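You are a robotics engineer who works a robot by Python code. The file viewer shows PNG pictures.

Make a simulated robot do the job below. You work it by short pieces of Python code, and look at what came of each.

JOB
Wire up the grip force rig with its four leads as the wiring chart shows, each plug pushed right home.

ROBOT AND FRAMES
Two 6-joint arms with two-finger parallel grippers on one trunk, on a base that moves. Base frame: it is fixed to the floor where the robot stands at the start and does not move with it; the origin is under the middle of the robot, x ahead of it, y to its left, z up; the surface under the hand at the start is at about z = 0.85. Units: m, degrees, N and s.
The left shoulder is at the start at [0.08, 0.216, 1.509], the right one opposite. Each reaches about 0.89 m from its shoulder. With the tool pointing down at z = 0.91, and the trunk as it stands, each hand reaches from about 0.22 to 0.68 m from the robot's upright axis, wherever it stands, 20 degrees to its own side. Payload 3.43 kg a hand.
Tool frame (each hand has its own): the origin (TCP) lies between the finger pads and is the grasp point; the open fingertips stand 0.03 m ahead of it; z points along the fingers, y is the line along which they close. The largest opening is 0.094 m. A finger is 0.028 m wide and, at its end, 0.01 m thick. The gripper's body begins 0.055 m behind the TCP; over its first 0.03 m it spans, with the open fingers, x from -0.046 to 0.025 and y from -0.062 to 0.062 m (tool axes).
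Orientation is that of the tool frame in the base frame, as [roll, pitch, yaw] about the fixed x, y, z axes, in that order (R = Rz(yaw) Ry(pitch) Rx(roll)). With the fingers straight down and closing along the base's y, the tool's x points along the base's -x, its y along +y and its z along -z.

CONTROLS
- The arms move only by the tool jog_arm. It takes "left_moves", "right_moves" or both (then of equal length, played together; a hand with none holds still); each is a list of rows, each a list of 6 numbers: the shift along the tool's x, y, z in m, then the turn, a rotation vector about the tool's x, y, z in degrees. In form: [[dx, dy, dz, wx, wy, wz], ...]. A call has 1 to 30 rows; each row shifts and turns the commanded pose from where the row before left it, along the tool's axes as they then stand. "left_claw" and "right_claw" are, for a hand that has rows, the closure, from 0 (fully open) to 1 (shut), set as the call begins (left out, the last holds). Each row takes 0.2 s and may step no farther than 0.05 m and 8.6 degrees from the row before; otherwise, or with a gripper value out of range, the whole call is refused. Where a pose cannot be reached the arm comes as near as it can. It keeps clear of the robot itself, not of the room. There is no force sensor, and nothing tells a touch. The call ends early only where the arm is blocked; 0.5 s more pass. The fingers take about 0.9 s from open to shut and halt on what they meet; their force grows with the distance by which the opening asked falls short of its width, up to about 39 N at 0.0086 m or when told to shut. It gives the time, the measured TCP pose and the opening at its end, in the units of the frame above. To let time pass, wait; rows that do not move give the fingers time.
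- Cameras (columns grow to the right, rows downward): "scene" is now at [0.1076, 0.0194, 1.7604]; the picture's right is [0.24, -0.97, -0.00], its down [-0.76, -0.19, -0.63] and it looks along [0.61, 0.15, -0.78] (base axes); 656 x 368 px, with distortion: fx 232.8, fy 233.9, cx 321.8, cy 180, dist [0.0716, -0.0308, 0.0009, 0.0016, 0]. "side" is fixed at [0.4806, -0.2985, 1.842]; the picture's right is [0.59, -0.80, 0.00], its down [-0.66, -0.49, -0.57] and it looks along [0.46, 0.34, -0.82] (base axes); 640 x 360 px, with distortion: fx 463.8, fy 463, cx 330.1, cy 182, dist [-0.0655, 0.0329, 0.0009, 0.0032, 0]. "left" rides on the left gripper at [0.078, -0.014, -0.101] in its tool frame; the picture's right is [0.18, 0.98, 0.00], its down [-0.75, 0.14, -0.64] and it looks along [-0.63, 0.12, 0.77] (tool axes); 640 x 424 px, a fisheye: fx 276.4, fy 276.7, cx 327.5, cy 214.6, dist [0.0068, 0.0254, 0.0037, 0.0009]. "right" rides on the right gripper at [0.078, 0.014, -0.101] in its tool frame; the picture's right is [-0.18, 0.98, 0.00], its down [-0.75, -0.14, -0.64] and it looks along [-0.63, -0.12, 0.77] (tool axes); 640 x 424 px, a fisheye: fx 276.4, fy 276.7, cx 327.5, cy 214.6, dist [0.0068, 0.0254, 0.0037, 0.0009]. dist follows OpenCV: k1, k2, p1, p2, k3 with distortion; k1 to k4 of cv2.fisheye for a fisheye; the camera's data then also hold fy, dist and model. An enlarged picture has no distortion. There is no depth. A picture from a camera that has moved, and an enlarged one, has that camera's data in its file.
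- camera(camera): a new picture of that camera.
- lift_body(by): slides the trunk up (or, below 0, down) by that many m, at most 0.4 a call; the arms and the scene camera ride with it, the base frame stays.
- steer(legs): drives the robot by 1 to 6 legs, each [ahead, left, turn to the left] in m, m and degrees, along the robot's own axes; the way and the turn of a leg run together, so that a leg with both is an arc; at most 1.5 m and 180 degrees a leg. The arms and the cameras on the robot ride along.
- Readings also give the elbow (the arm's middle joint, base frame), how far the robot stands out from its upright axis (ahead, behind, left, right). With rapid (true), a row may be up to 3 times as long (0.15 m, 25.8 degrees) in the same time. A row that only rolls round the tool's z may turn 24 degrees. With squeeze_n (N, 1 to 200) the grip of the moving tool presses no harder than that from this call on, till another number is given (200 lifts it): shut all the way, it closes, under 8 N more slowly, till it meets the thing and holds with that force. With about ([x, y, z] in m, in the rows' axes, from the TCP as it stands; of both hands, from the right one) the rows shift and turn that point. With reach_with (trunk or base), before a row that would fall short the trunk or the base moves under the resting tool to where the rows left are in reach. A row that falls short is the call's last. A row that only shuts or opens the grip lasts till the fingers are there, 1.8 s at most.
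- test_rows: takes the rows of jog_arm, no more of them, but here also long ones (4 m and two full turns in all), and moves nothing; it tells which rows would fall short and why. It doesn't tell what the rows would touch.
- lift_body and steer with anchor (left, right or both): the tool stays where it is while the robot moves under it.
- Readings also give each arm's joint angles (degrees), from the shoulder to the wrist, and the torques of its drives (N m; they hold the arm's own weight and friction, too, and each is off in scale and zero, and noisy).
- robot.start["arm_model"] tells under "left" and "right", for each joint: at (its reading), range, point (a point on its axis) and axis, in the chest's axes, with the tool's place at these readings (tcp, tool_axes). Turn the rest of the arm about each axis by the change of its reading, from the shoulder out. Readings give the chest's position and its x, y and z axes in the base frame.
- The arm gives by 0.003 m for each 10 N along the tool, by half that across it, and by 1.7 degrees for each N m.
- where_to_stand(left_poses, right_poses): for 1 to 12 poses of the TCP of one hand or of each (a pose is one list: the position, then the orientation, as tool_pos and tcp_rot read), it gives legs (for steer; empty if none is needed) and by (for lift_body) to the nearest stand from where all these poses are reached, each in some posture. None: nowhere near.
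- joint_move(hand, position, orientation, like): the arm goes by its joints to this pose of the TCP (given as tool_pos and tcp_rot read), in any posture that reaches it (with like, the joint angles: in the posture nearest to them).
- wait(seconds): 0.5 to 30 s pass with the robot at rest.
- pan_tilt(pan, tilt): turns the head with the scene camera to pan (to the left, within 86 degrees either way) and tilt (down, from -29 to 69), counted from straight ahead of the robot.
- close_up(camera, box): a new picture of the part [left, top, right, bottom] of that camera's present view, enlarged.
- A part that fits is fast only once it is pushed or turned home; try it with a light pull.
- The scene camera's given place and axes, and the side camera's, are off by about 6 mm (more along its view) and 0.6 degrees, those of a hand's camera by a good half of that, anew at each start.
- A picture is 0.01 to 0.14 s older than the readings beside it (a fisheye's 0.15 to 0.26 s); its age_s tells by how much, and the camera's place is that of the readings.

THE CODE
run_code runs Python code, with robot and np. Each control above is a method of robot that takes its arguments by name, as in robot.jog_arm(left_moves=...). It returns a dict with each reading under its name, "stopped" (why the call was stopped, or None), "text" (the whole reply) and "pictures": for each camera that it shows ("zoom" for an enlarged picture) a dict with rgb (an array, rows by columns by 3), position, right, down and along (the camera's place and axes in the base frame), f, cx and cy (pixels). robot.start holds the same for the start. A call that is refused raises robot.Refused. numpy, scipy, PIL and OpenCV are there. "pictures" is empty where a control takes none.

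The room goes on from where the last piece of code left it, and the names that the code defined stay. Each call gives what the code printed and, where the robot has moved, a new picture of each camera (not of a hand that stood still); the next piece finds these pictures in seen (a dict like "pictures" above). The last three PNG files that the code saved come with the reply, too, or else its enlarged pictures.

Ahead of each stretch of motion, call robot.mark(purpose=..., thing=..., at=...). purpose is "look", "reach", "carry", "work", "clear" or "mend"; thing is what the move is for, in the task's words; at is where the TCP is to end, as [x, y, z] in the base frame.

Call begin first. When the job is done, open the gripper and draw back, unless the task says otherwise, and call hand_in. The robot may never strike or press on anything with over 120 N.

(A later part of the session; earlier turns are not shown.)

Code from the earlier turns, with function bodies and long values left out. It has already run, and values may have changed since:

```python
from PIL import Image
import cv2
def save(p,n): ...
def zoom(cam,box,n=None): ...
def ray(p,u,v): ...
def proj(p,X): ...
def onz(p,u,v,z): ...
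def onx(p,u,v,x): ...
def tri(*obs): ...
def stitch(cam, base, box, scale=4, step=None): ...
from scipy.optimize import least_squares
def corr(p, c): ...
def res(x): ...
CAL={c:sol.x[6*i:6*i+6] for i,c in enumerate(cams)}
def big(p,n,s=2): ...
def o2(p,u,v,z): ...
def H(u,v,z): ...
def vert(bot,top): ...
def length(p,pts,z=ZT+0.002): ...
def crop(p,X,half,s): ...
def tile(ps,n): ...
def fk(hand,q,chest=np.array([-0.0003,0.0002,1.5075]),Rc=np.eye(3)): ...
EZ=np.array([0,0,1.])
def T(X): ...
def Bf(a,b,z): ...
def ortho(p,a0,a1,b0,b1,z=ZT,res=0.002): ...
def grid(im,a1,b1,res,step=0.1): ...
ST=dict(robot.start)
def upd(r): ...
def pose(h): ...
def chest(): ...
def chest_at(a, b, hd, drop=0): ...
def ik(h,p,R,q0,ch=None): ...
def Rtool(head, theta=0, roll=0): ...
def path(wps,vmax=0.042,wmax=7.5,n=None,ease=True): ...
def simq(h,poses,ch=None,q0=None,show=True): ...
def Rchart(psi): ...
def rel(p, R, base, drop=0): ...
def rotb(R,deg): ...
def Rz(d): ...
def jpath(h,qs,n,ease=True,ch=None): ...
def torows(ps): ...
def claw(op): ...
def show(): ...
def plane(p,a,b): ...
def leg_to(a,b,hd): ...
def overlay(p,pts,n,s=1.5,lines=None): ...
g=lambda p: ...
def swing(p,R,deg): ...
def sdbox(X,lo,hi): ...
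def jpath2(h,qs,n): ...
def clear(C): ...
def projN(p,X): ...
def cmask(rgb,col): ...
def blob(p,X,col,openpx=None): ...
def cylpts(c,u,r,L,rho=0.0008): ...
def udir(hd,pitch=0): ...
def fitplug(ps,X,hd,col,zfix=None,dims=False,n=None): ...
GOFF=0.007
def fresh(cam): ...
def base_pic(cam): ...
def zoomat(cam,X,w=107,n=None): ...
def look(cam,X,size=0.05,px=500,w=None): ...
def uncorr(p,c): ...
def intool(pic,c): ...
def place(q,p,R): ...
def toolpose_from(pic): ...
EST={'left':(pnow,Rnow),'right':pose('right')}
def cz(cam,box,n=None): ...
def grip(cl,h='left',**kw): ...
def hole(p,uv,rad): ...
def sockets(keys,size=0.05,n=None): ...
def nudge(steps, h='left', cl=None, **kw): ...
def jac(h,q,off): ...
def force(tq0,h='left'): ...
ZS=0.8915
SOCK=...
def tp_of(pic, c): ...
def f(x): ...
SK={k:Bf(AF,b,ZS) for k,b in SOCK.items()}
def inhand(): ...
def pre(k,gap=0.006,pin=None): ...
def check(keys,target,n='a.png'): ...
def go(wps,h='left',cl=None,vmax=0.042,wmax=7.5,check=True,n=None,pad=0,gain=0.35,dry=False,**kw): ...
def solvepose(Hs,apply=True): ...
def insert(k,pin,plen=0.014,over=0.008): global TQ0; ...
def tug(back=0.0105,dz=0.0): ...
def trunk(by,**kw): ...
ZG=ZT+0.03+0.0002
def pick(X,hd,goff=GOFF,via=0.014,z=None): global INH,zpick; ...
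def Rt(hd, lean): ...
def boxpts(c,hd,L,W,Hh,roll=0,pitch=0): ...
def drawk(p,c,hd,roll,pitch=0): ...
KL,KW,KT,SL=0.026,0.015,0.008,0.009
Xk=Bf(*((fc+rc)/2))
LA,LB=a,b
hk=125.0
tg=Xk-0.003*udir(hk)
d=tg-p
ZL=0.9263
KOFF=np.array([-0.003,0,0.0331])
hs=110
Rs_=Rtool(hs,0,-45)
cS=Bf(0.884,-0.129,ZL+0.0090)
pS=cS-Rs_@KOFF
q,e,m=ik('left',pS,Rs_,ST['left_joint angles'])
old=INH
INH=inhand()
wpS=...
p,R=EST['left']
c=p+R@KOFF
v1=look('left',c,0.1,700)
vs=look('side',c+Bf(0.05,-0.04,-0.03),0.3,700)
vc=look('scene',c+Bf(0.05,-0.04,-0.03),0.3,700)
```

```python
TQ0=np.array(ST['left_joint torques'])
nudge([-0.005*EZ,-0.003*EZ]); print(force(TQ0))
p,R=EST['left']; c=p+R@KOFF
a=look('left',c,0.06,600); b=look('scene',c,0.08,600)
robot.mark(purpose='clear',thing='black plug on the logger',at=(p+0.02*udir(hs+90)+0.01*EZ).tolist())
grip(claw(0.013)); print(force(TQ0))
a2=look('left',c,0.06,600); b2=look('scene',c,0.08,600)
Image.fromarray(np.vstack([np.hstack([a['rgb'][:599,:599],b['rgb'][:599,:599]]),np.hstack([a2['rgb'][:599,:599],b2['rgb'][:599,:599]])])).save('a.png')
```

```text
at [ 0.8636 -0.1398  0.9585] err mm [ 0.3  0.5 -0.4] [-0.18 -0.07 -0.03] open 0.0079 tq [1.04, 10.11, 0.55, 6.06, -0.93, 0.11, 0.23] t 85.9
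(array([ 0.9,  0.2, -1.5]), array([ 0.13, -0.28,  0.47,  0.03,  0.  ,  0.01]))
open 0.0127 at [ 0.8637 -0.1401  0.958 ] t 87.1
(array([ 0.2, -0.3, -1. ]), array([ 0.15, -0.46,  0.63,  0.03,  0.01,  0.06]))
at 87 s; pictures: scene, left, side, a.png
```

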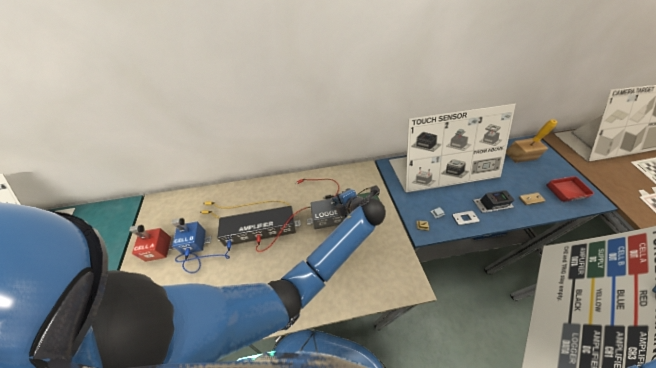

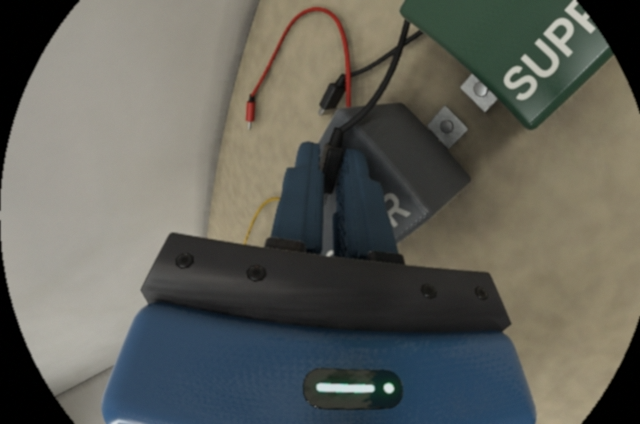

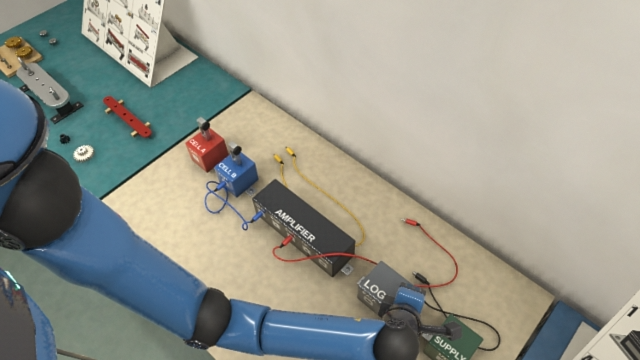

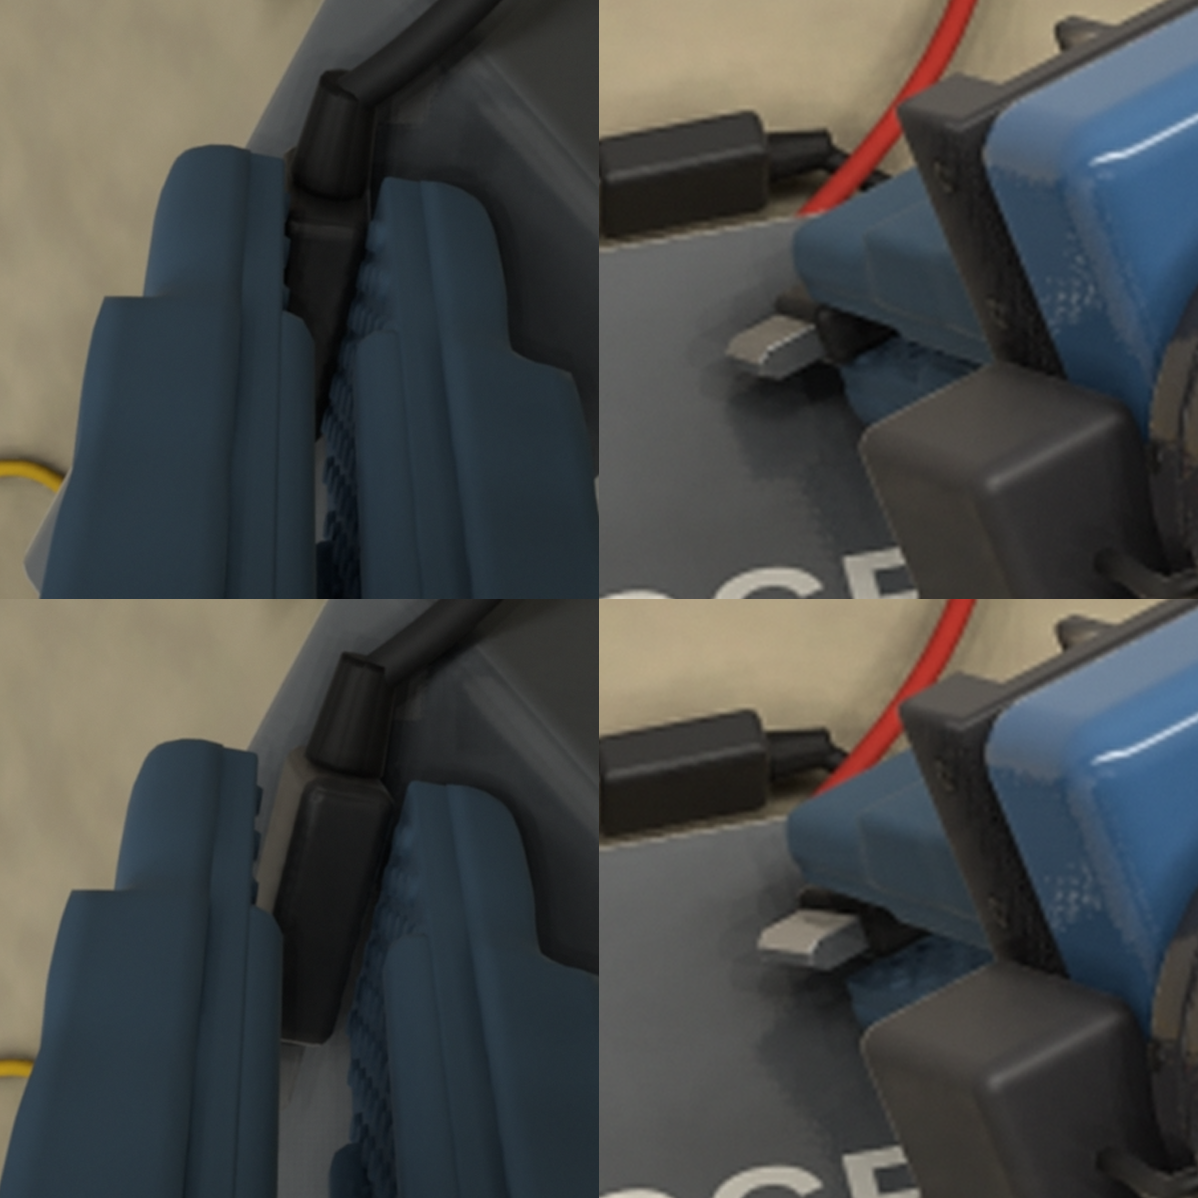

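```python
p,R=EST['left']; lf=udir(hs+90)
cF=Bf(0.881,-0.134,ZL+0.0042)
hov=cF-GOFF*udir(hs); hov[2]=ZL+0.03+0.022
nudge([0.004*lf+0.0005*EZ,0.006*lf+0.001*EZ,0.007*lf+0.003*EZ])
p,R=EST['left']
robot.mark(purpose='reach',thing='black lead, first plug, by its narrow sides',at=(hov-0.022*EZ).tolist())
go([(p+0.003*lf+0.016*EZ,Rtool(hs,0,-35)),(hov+0.004*lf,Rtool(hs,0,-12)),(hov,Rtool(hs))],cl=claw(0.032),wmax=8)
v1=look('left',cF,0.08,700); vs=look('side',cF,0.16,700); tile([drawk(v1,cF,hs,0),vs],'a.png')
```

```text
at [ 0.8467 -0.1438  0.9637] err mm [-0.6  2.3  0.3] [-0.18 -0.07 -0.03] open 0.0127 tq [1.1, 10.05, 0.42, 5.81, -0.98, 0.07, 0.3] t 88.2
left rows 8 max err 0.0000 min margin 6.9 end q [ -15.   28.    0.   80.    0. -108.  150.] max dq [4. 3. 0. 3. 7. 4. 3.]
at [ 0.884  -0.1382  0.9793] err mm [0.6 2.4 1. ] [ 0.1  -0.28 -0.15] open 0.0319 chest z 1.4206 t 90.5
at 90 s; pictures: scene, left, side, a.png
```

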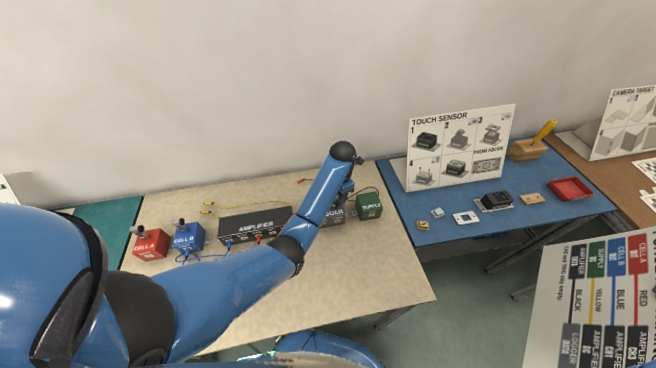

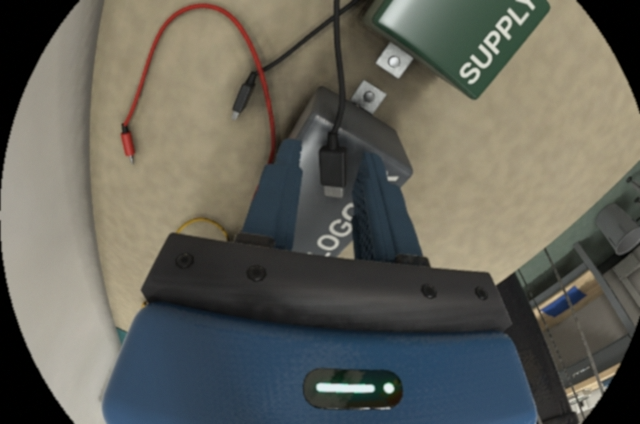

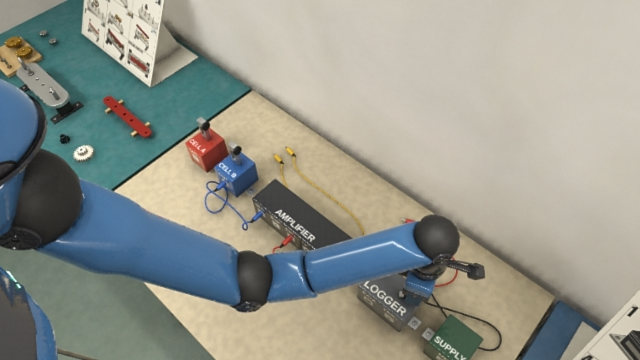

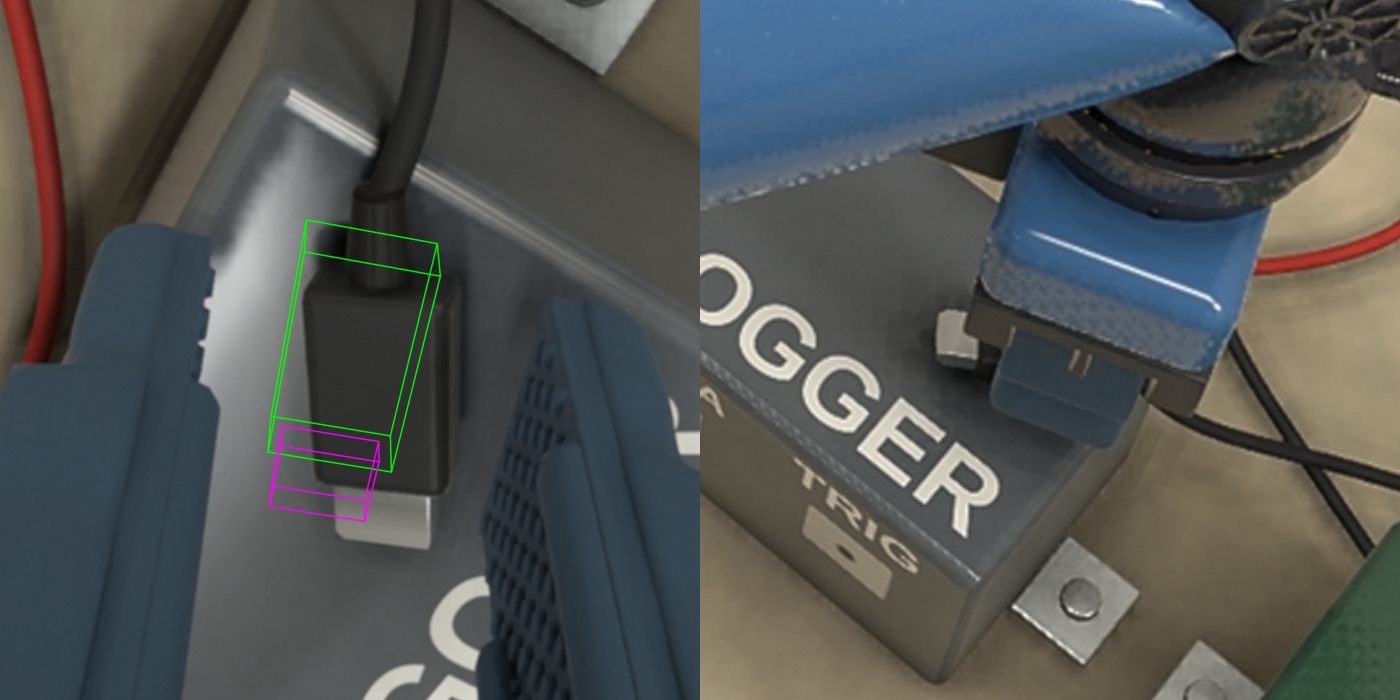

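```python
cF=Bf(0.874,-0.131,ZL+0.006)
v1=look('left',cF,0.05,800); vs=look('side',cF+0.015*udir(120),0.04,800)
def bright(p,g=0.6):
    q=dict(p); q['rgb']=(255*(p['rgb']/255.)**g).astype(np.uint8); return q
tile([bright(v1),bright(vs)],'a.png')
```

```text
at 90 s; pictures: a.png
```

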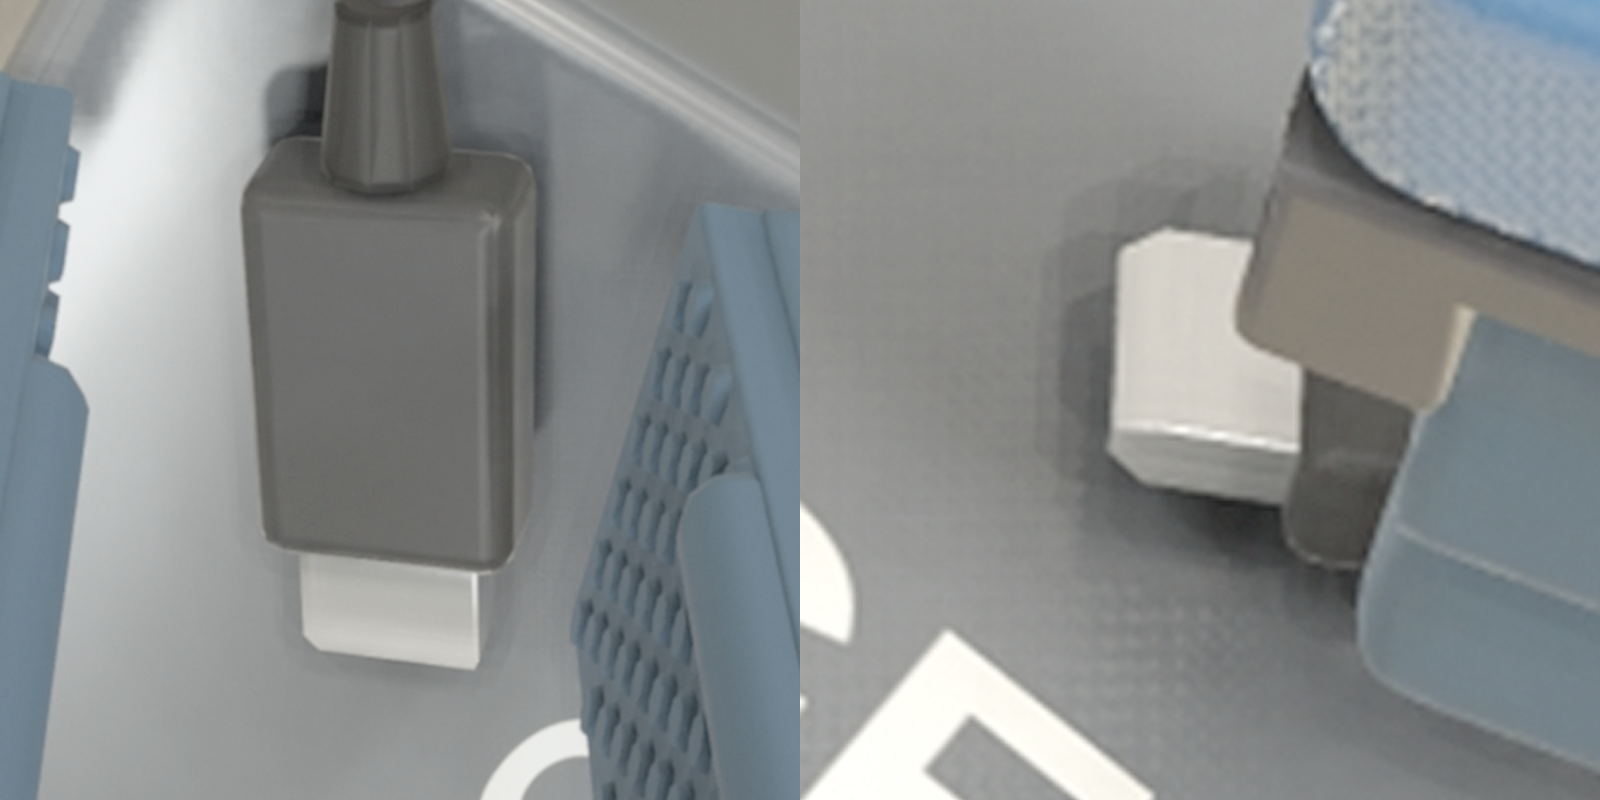

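```python
KT=0.0085
def fitk(p,corn,c0,hd0,zprior=None,dims=False,roll0=0):
    # corn: {(sx,sy,sz):(u,v)}, sx=+1 front, sy=+1 left of heading, sz=+1 top
    def f(x):
        B,Rm=boxpts(Bf(*x[:3]),x[3],x[6],x[7],x[8],x[4],x[5]); r=[]
        for (sx,sy,sz),uv in corn.items(): r+=list((projN(p,B[(sx>0)*4+(sy>0)*2+(sz>0)])-uv)/3)
        r+=list((x[6:9]-[KL,KW,KT])/(0.0006 if dims else 1e-5))
        if zprior is not None: r.append((B[:,2].min()-zprior)/0.0003)
        return np.array(r)
    s=least_squares(f,np.r_[T(c0),hd0,roll0,0,KL,KW,KT],x_scale=[1e-3]*3+[1]*3+[1e-3]*3); print('fit',s.x,np.round(s.fun,1)); return s.x
corn={(-1,-1,1):(241,195),(-1,1,1):(507,222),(1,1,1):(506,575),(1,-1,1):(264,546),(-1,-1,-1):(277,133),(-1,1,-1):(540,155),(1,1,-1):(535,512)}
x=fitk(v1,corn,cF,120,zprior=ZL,dims=True)
KL,KW,KT=x[6:9]
tile([drawk(bright(v1),Bf(*x[:3]),x[3],x[4],x[5]),drawk(bright(vs),Bf(*x[:3]),x[3],x[4],x[5])],'a.png')
```

```text
fit [  0.8759  -0.1334   0.9325 123.1192  15.5582  -1.0527   0.0255   0.0162
   0.0079] [-0.2 -0.3  0.3 -0.3  0.3  1.1  0.3  0.2  0.6 -0.3 -0.8  0.6 -0.4 -1.
 -0.9  2.  -0.9  0. ]
at 90 s; pictures: a.png
```

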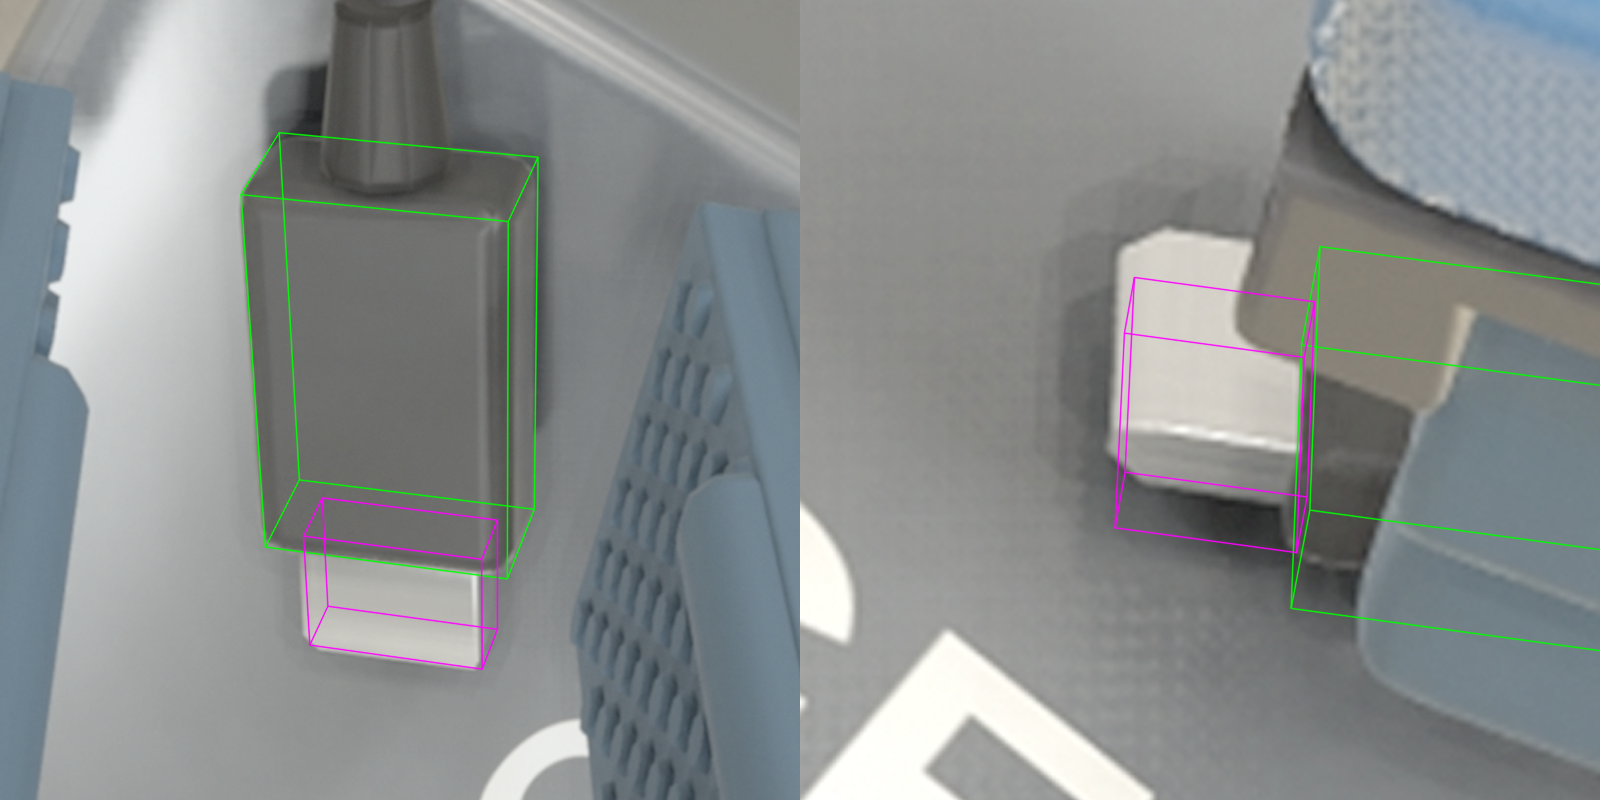

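```python
cF=Bf(*x[:3]); hk=x[3]; Rg=Rtool(hk,0,9); KOFF=np.array([-0.007,0,0.0270]); tg=cF-Rg@KOFF
robot.mark(purpose='reach',thing='black lead, first plug, by its narrow sides',at=tg.tolist())
TQ0=np.array(ST['left_joint torques'])
go([(tg+[0,0,0.011],Rg),(tg,Rg)],vmax=0.008,wmax=6,cl=claw(0.026)); print(force(TQ0))
a=inhand()
grip(1.0); INH=inhand(); tile([bright(a),bright(INH)],'a.png'); print(force(TQ0))
```

```text
left rows 7 max err 0.0000 min margin 6.2 end q [ -11.   29.    0.   74.    9. -107.  162.] max dq [1. 0. 0. 1. 3. 1. 4.]
at [ 0.883  -0.1371  0.9577] err mm [-0.2 -0.1 -1.5] [-0.05  0.08 -0.07] open 0.0259 chest z 1.4206 t 92.3
(array([-0.3, -0.8, -0.5]), array([-0.52,  0.41, -0.21, -0.12, -0.01,  0.05]))
open 0.0158 at [ 0.8833 -0.1373  0.9578] t 93.0
(array([-0.3, -0.7, -0.1]), array([-0.16,  0.3 , -0.23, -0.04, -0.  ,  0.06]))
at 93 s; pictures: scene, left, side, a.png
```

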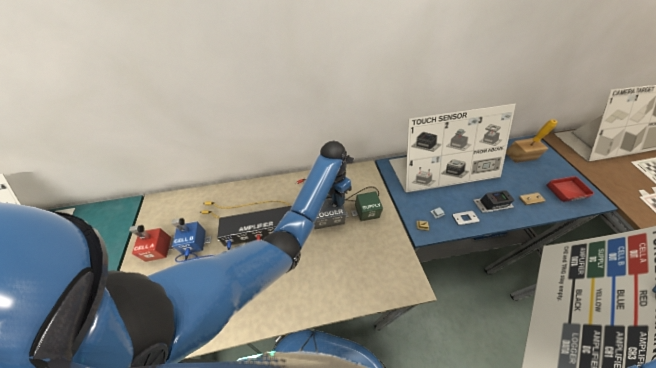

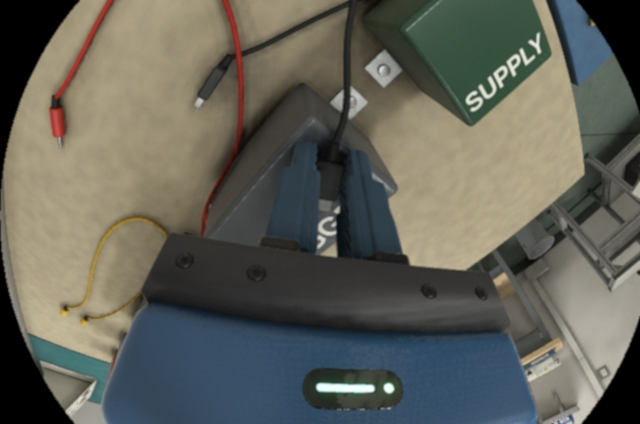

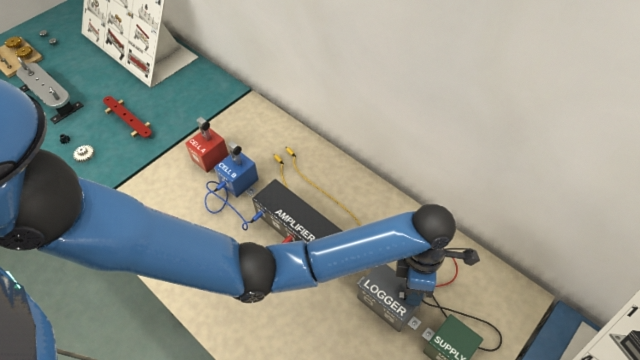

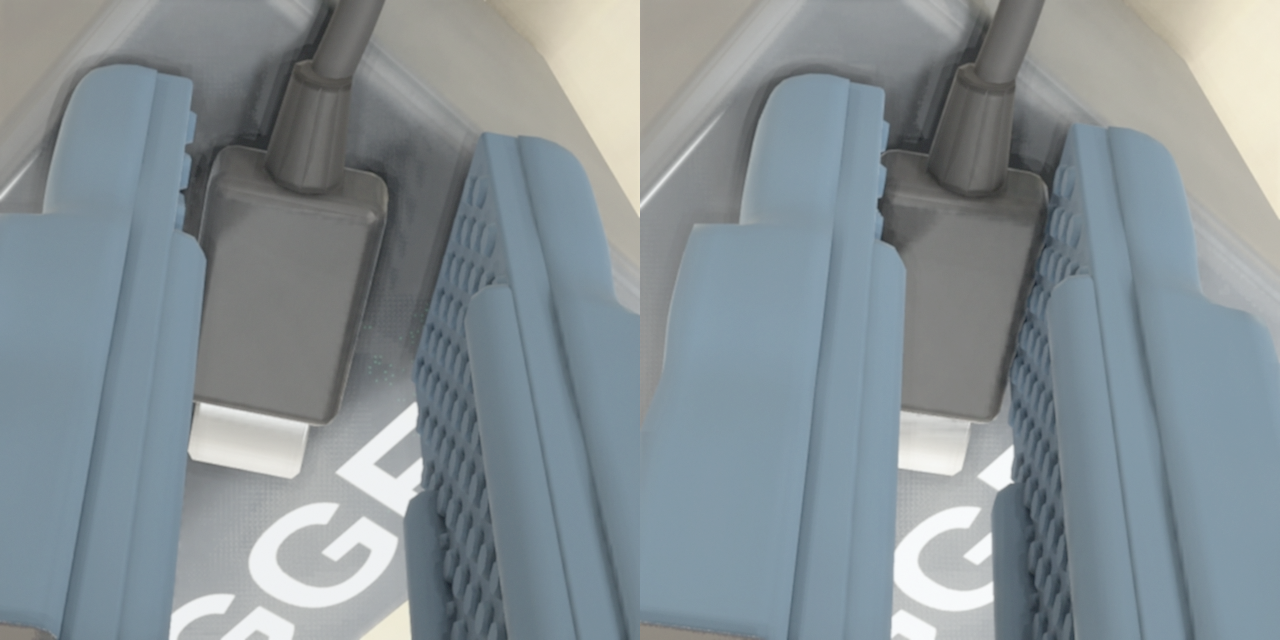

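```python
PINk=np.array([-0.0290,0,0.0260])
p,R=EST['left']; tg=pre('LD',0.008,PINk)
robot.mark(purpose='carry',thing='black lead to LOGGER DATA',at=tg.tolist())
wp=[(p+Bf(-0.004,0,0.018),Rt(119,-1)),(Bf(0.835,-0.135,0.982),Rt(85,5)),(Bf(0.785,-0.11,0.965),Rt(42,5)),(tg+Bf(-0.014,-0.006,0.012),Rtool(6)),(tg,Rtool(0))]
go(wp,vmax=0.03,wmax=8)
Hs=check(['TRIG','SUP','AD','DC'],'LD'); solvepose(Hs,False)
IK_=zoom('left',[290,140,370,230]); 
tile([bright(INH),bright(inhand()),bright(IK_)],'b.png')
```

```text
left rows 19 max err 0.0000 min margin 3.8 end q [ -16.    8.    0.   99.    0. -107.   40.] max dq [2. 2. 0. 4. 5. 1. 8.]
at [ 0.7879 -0.0685  0.9183] err mm [-0.7 -0.4  0.8] [0.1  0.1  0.15] open 0.0158 chest z 1.4206 t 97.3
TRIG seen minus model mm [ 1.   -0.11  0.  ]
SUP seen minus model mm [ 0.99 -0.16  0.  ]
AD seen minus model mm [1.01 0.58 0.  ]
DC seen minus model mm [0.89 0.37 0.  ]
pose corr mm [-0.72  0.01 -0.26] [-0.03  0.01 -0.03] res [ 0.3 -0.1 -0.2 -0.  -0.4 -0.2  0.4  0.2]
at 97 s; pictures: scene, left, side, a.png, b.png
```

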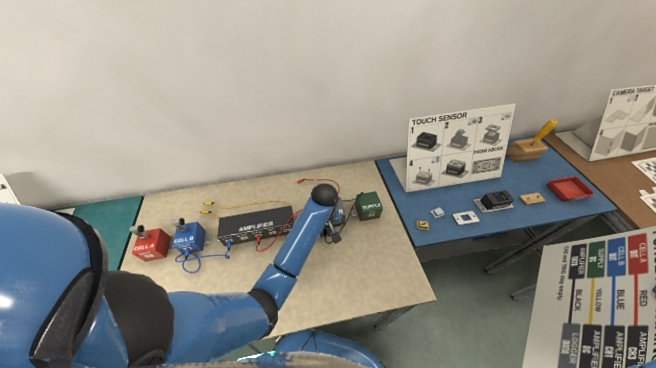

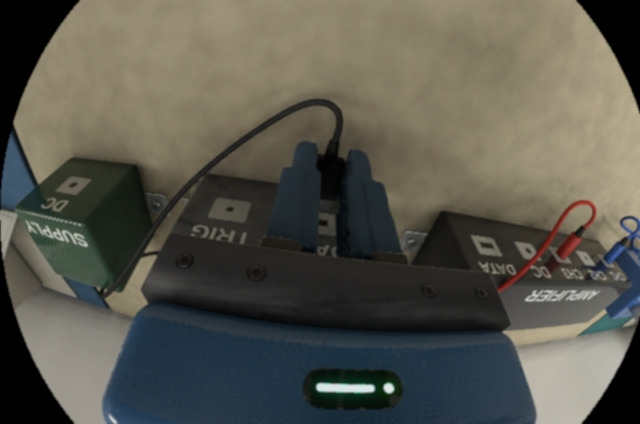

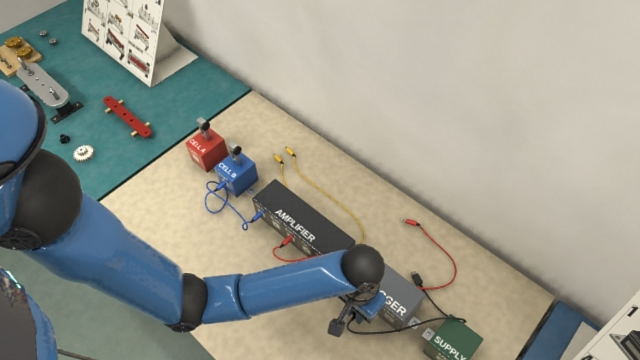

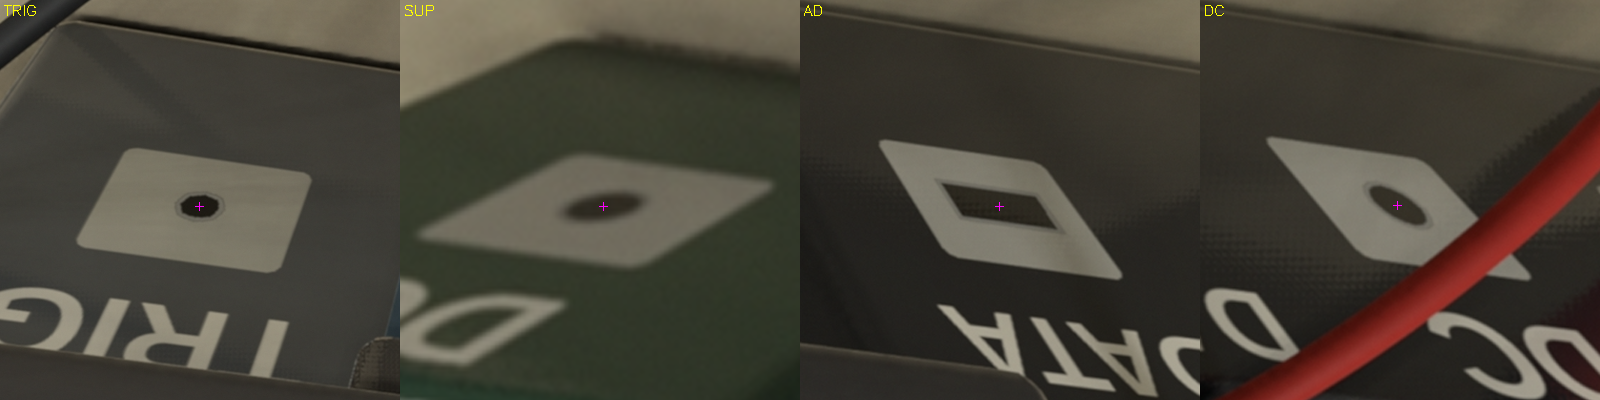

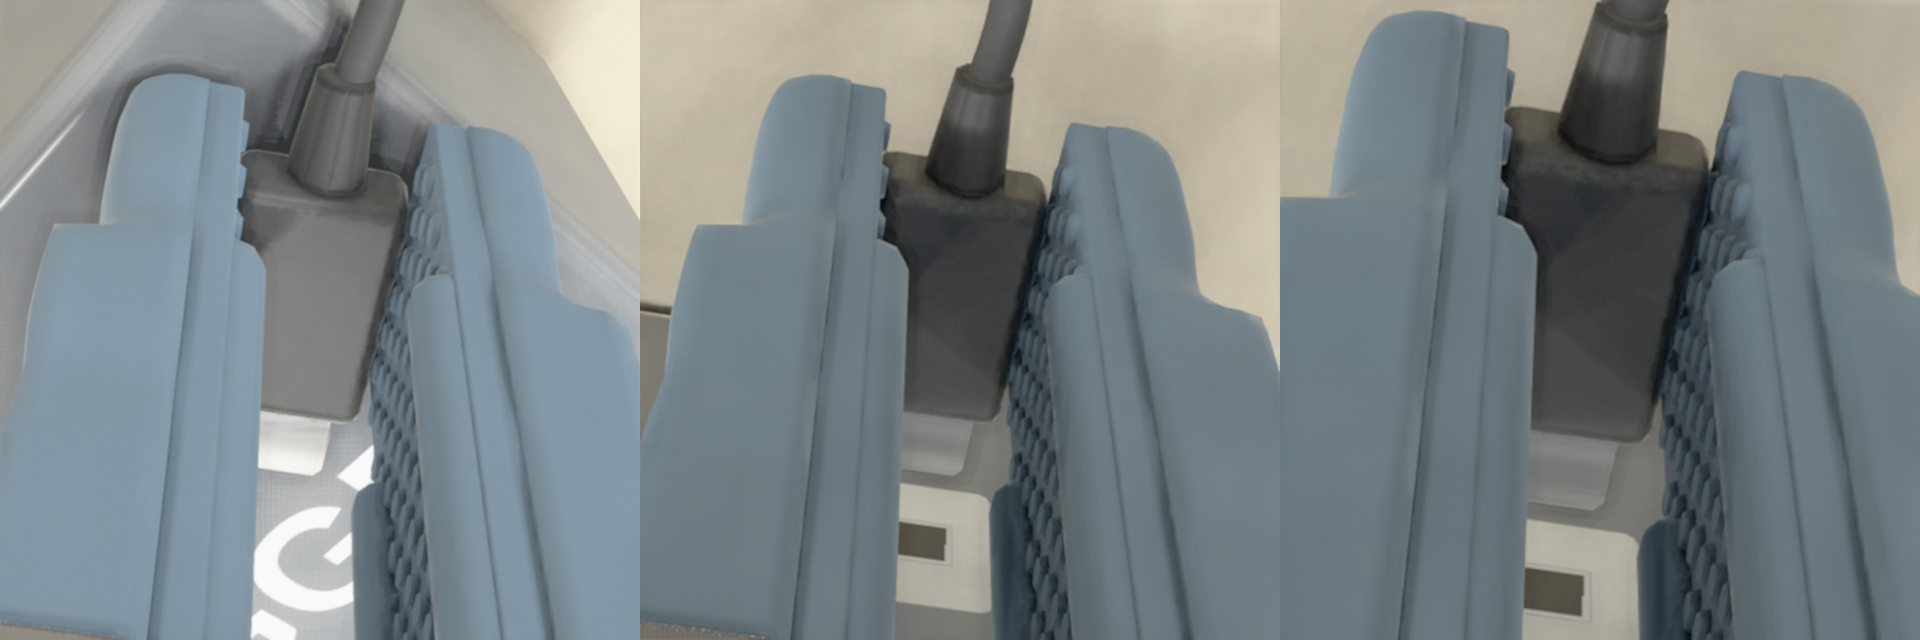

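```python
solvepose(Hs)
pk=place(intool(IK_,CAL['left']),*EST['left']); p,R=EST['left']
def fitin(pk,corn,z0=0.026):
    p,R=EST['left']; c0=T(p+R@np.array([-0.007,0,z0]))
    def f(x):
        B,Rm=boxpts(Bf(*x[:3]),x[3],KL,KW,KT,x[4],x[5]); r=[]
        for (sx,sy,sz),uv in corn.items(): r+=list((projN(pk,B[(sx>0)*4+(sy>0)*2+(sz>0)])-uv)/2.5)
        t=R.T@(Bf(*x[:3])-p); r+=[t[1]/0.0003,(t[2]-z0)/0.0008,x[3]/0.7,x[5]/1.5]
        return np.array(r)
    s=least_squares(f,np.r_[c0,0,0,0],x_scale=[1e-3]*3+[1]*3); x=s.x; B,Rm=boxpts(Bf(*x[:3]),x[3],KL,KW,KT,x[4],x[5])
    tip=R.T@(Bf(*x[:3])+Rm[:,0]*(KL/2+SL)-p); print('hd,roll,pitch',x[3:].round(1),'centre',R.T@(Bf(*x[:3])-p),'tip',tip,np.round(s.fun,1)); return x,tip
xk,tipk=fitin(pk,{(-1,-1,-1):(228,103),(-1,1,-1):(432,133),(-1,1,1):(427,188),(1,1,1):(369,445)})
im=drawk(bright(pk),Bf(*xk[:3]),xk[3],xk[4],xk[5])
S=np.array([SK['LD']+Bf(0,y,z) for y,z in[(0.0063,0.0026),(0.0063,-0.0026),(-0.0063,-0.0026),(-0.0063,0.0026)]])
cv2.polylines(im['rgb'],[np.round(projN(pk,S)*16).astype(np.int32)],True,(255,255,0),1,cv2.LINE_AA,4); big(im,'a.png',1.5)
print(T(SK['LD']-(p+R@tipk)))
```

```text
pose corr mm [-0.72  0.01 -0.26] [-0.03  0.01 -0.03] res [ 0.3 -0.1 -0.2 -0.  -0.4 -0.2  0.4  0.2]
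hd,roll,pitch [ 1.2  1.7 -1.7] centre [-0.0057  0.0003  0.0271] tip [-0.0274  0.0008  0.0277] [-1.4 -1.6 -0.6  0.4  2.   0.2 -0.8  1.3  1.1  1.4  1.7 -1.1]
[ 0.0106 -0.0007  0.0017]
at 97 s; pictures: a.png
```

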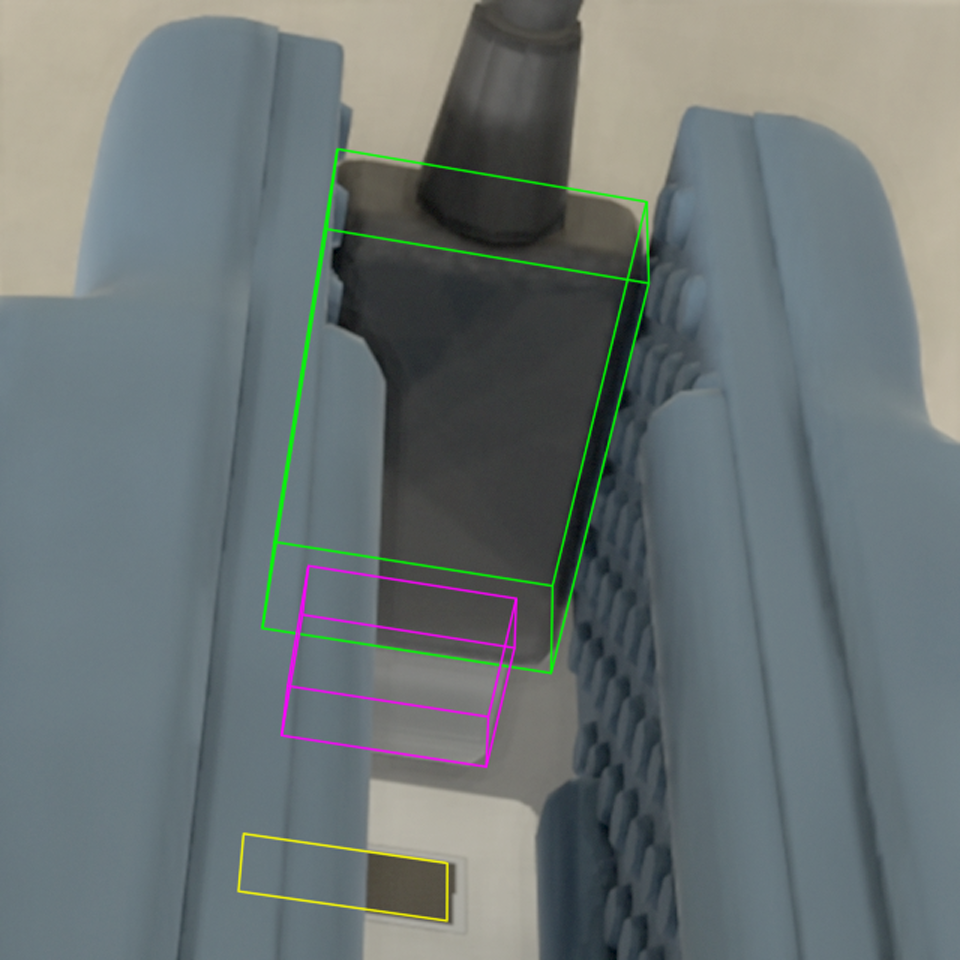

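```python
PINk=np.array([-0.028,0.0003,0.0268])
robot.mark(purpose='work',thing='black plug into LOGGER DATA',at=(SK['LD']+Bf(-0.019,0,0.027)).tolist())
insert('LD',PINk,plen=0.009)
va=zoom('left',[290,140,370,230]); F,_=force(TQ0); gap=T(SK['LD']-(pose('left')[0]+pose('left')[1]@PINk))[0]+0.009
ims=[bright(IK_),bright(va)]
if gap<0.0015 and F[0]>12:
    tug(0.0105); ims.append(bright(zoom('left',[290,140,370,230])))
tile(ims,'b.png')
```

```text
tip to hole mm [10.   -0.19  0.8 ]
at [ 0.8085 -0.0673  0.9187] err mm [-6.1  1.1  0.4] [ 0.09  0.95 -0.17] open 0.0158 tq [6.17, 14.87, 0.39, 7.97, -2.85, 3.28, 0.16] t 98.7
force (array([20.9,  1.1, -3.1]), array([ 0.42,  0.03,  0.02,  0.06, -0.01, -0.11]))
body front to face mm (reading) -1.5
at [ 0.8076 -0.0675  0.9178] err mm [ 3.4  0.9 -0.5] [-0.01 -0.05  0.13] open 0.0158 tq [-0.1, 8.03, 0.58, 5.84, 0.65, -0.84, 0.3] t 99.4
force (array([-3.1,  0. ,  1.6]), array([ 0.73,  0.76, -0.4 ,  0.13, -0.03,  0.05])) moved back mm 1.0
at 99 s; pictures: scene, left, side, b.png
```

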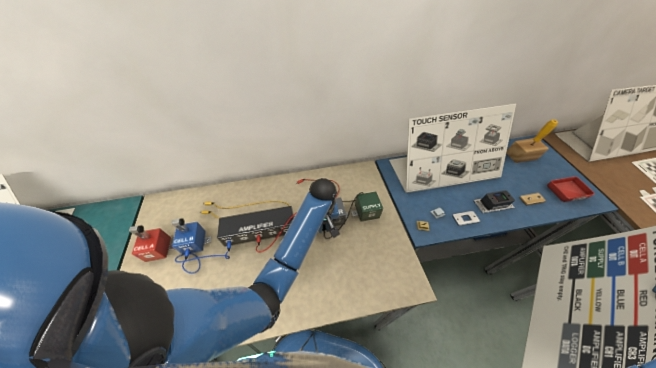

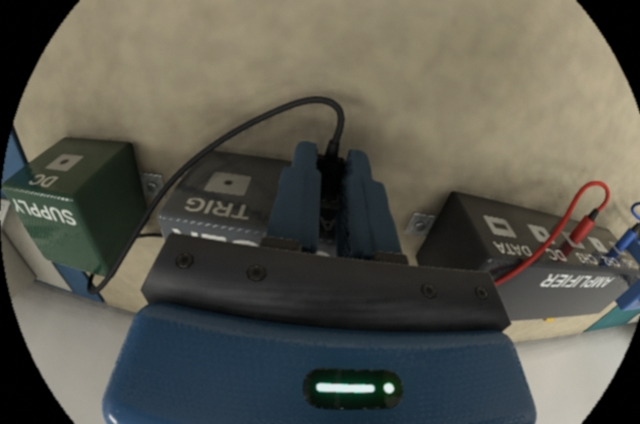

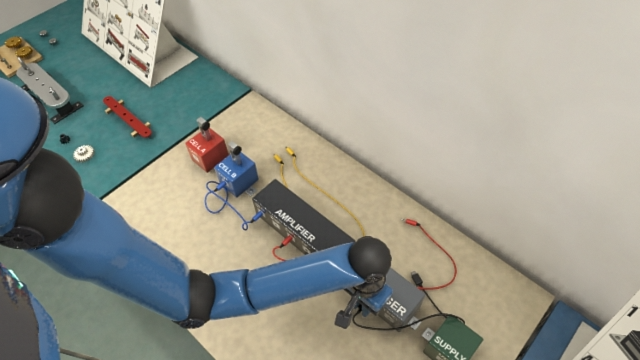

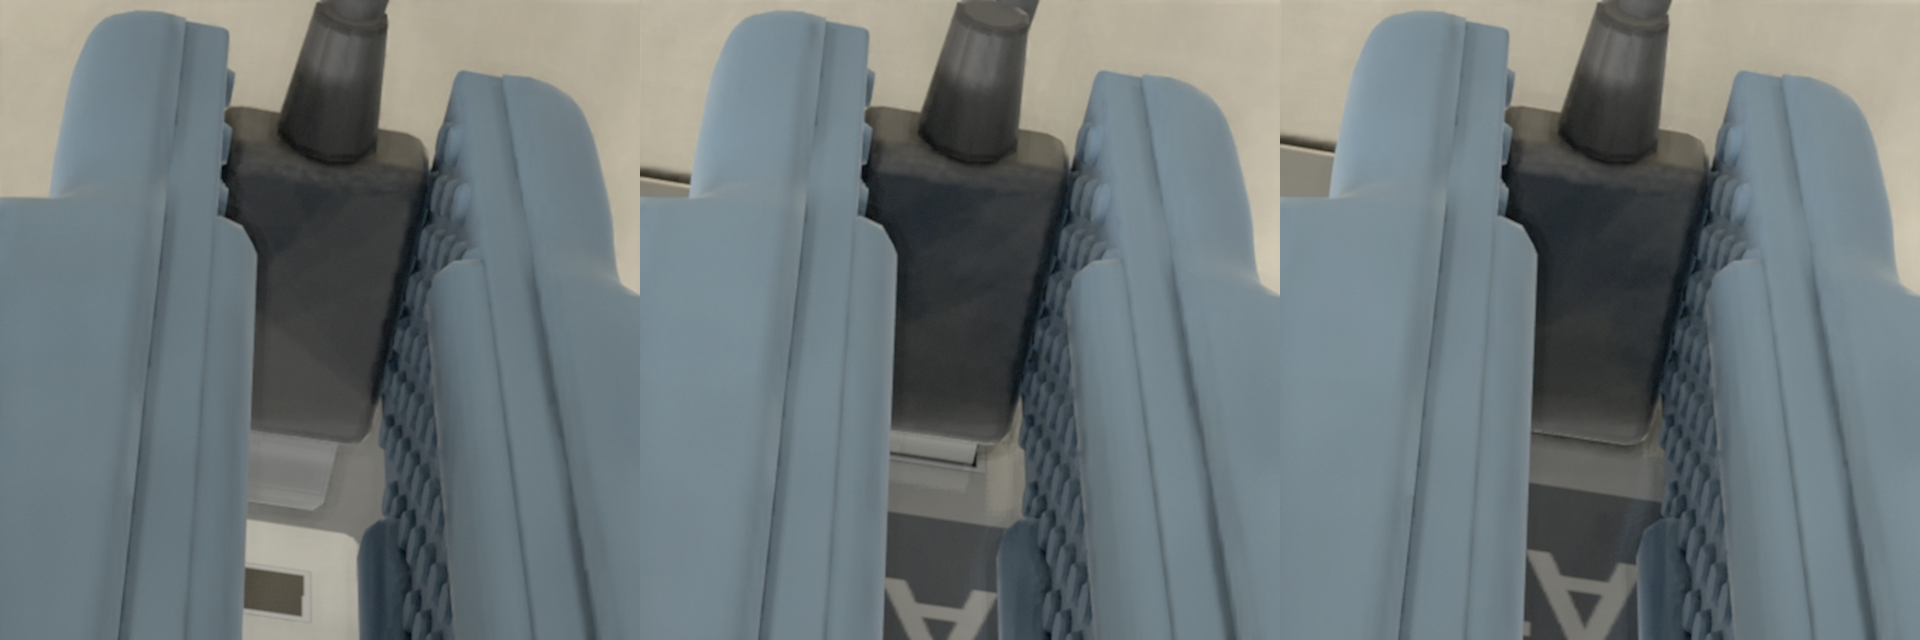

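```python
r=robot.camera(camera='left'); print(r['text'],r['pictures']['left']['age_s'])
vb=zoom('left',[290,140,370,230]); tile([ims[2],bright(vb)],'a.png')
vs=look('side',Bf(0.95,-0.15,0.86),0.36,900); vc=look('scene',Bf(0.95,-0.15,0.86),0.36,900); tile([vs,vc],'b.png')
```

```text
taken 0.191
at 99 s; pictures: a.png, b.png
```

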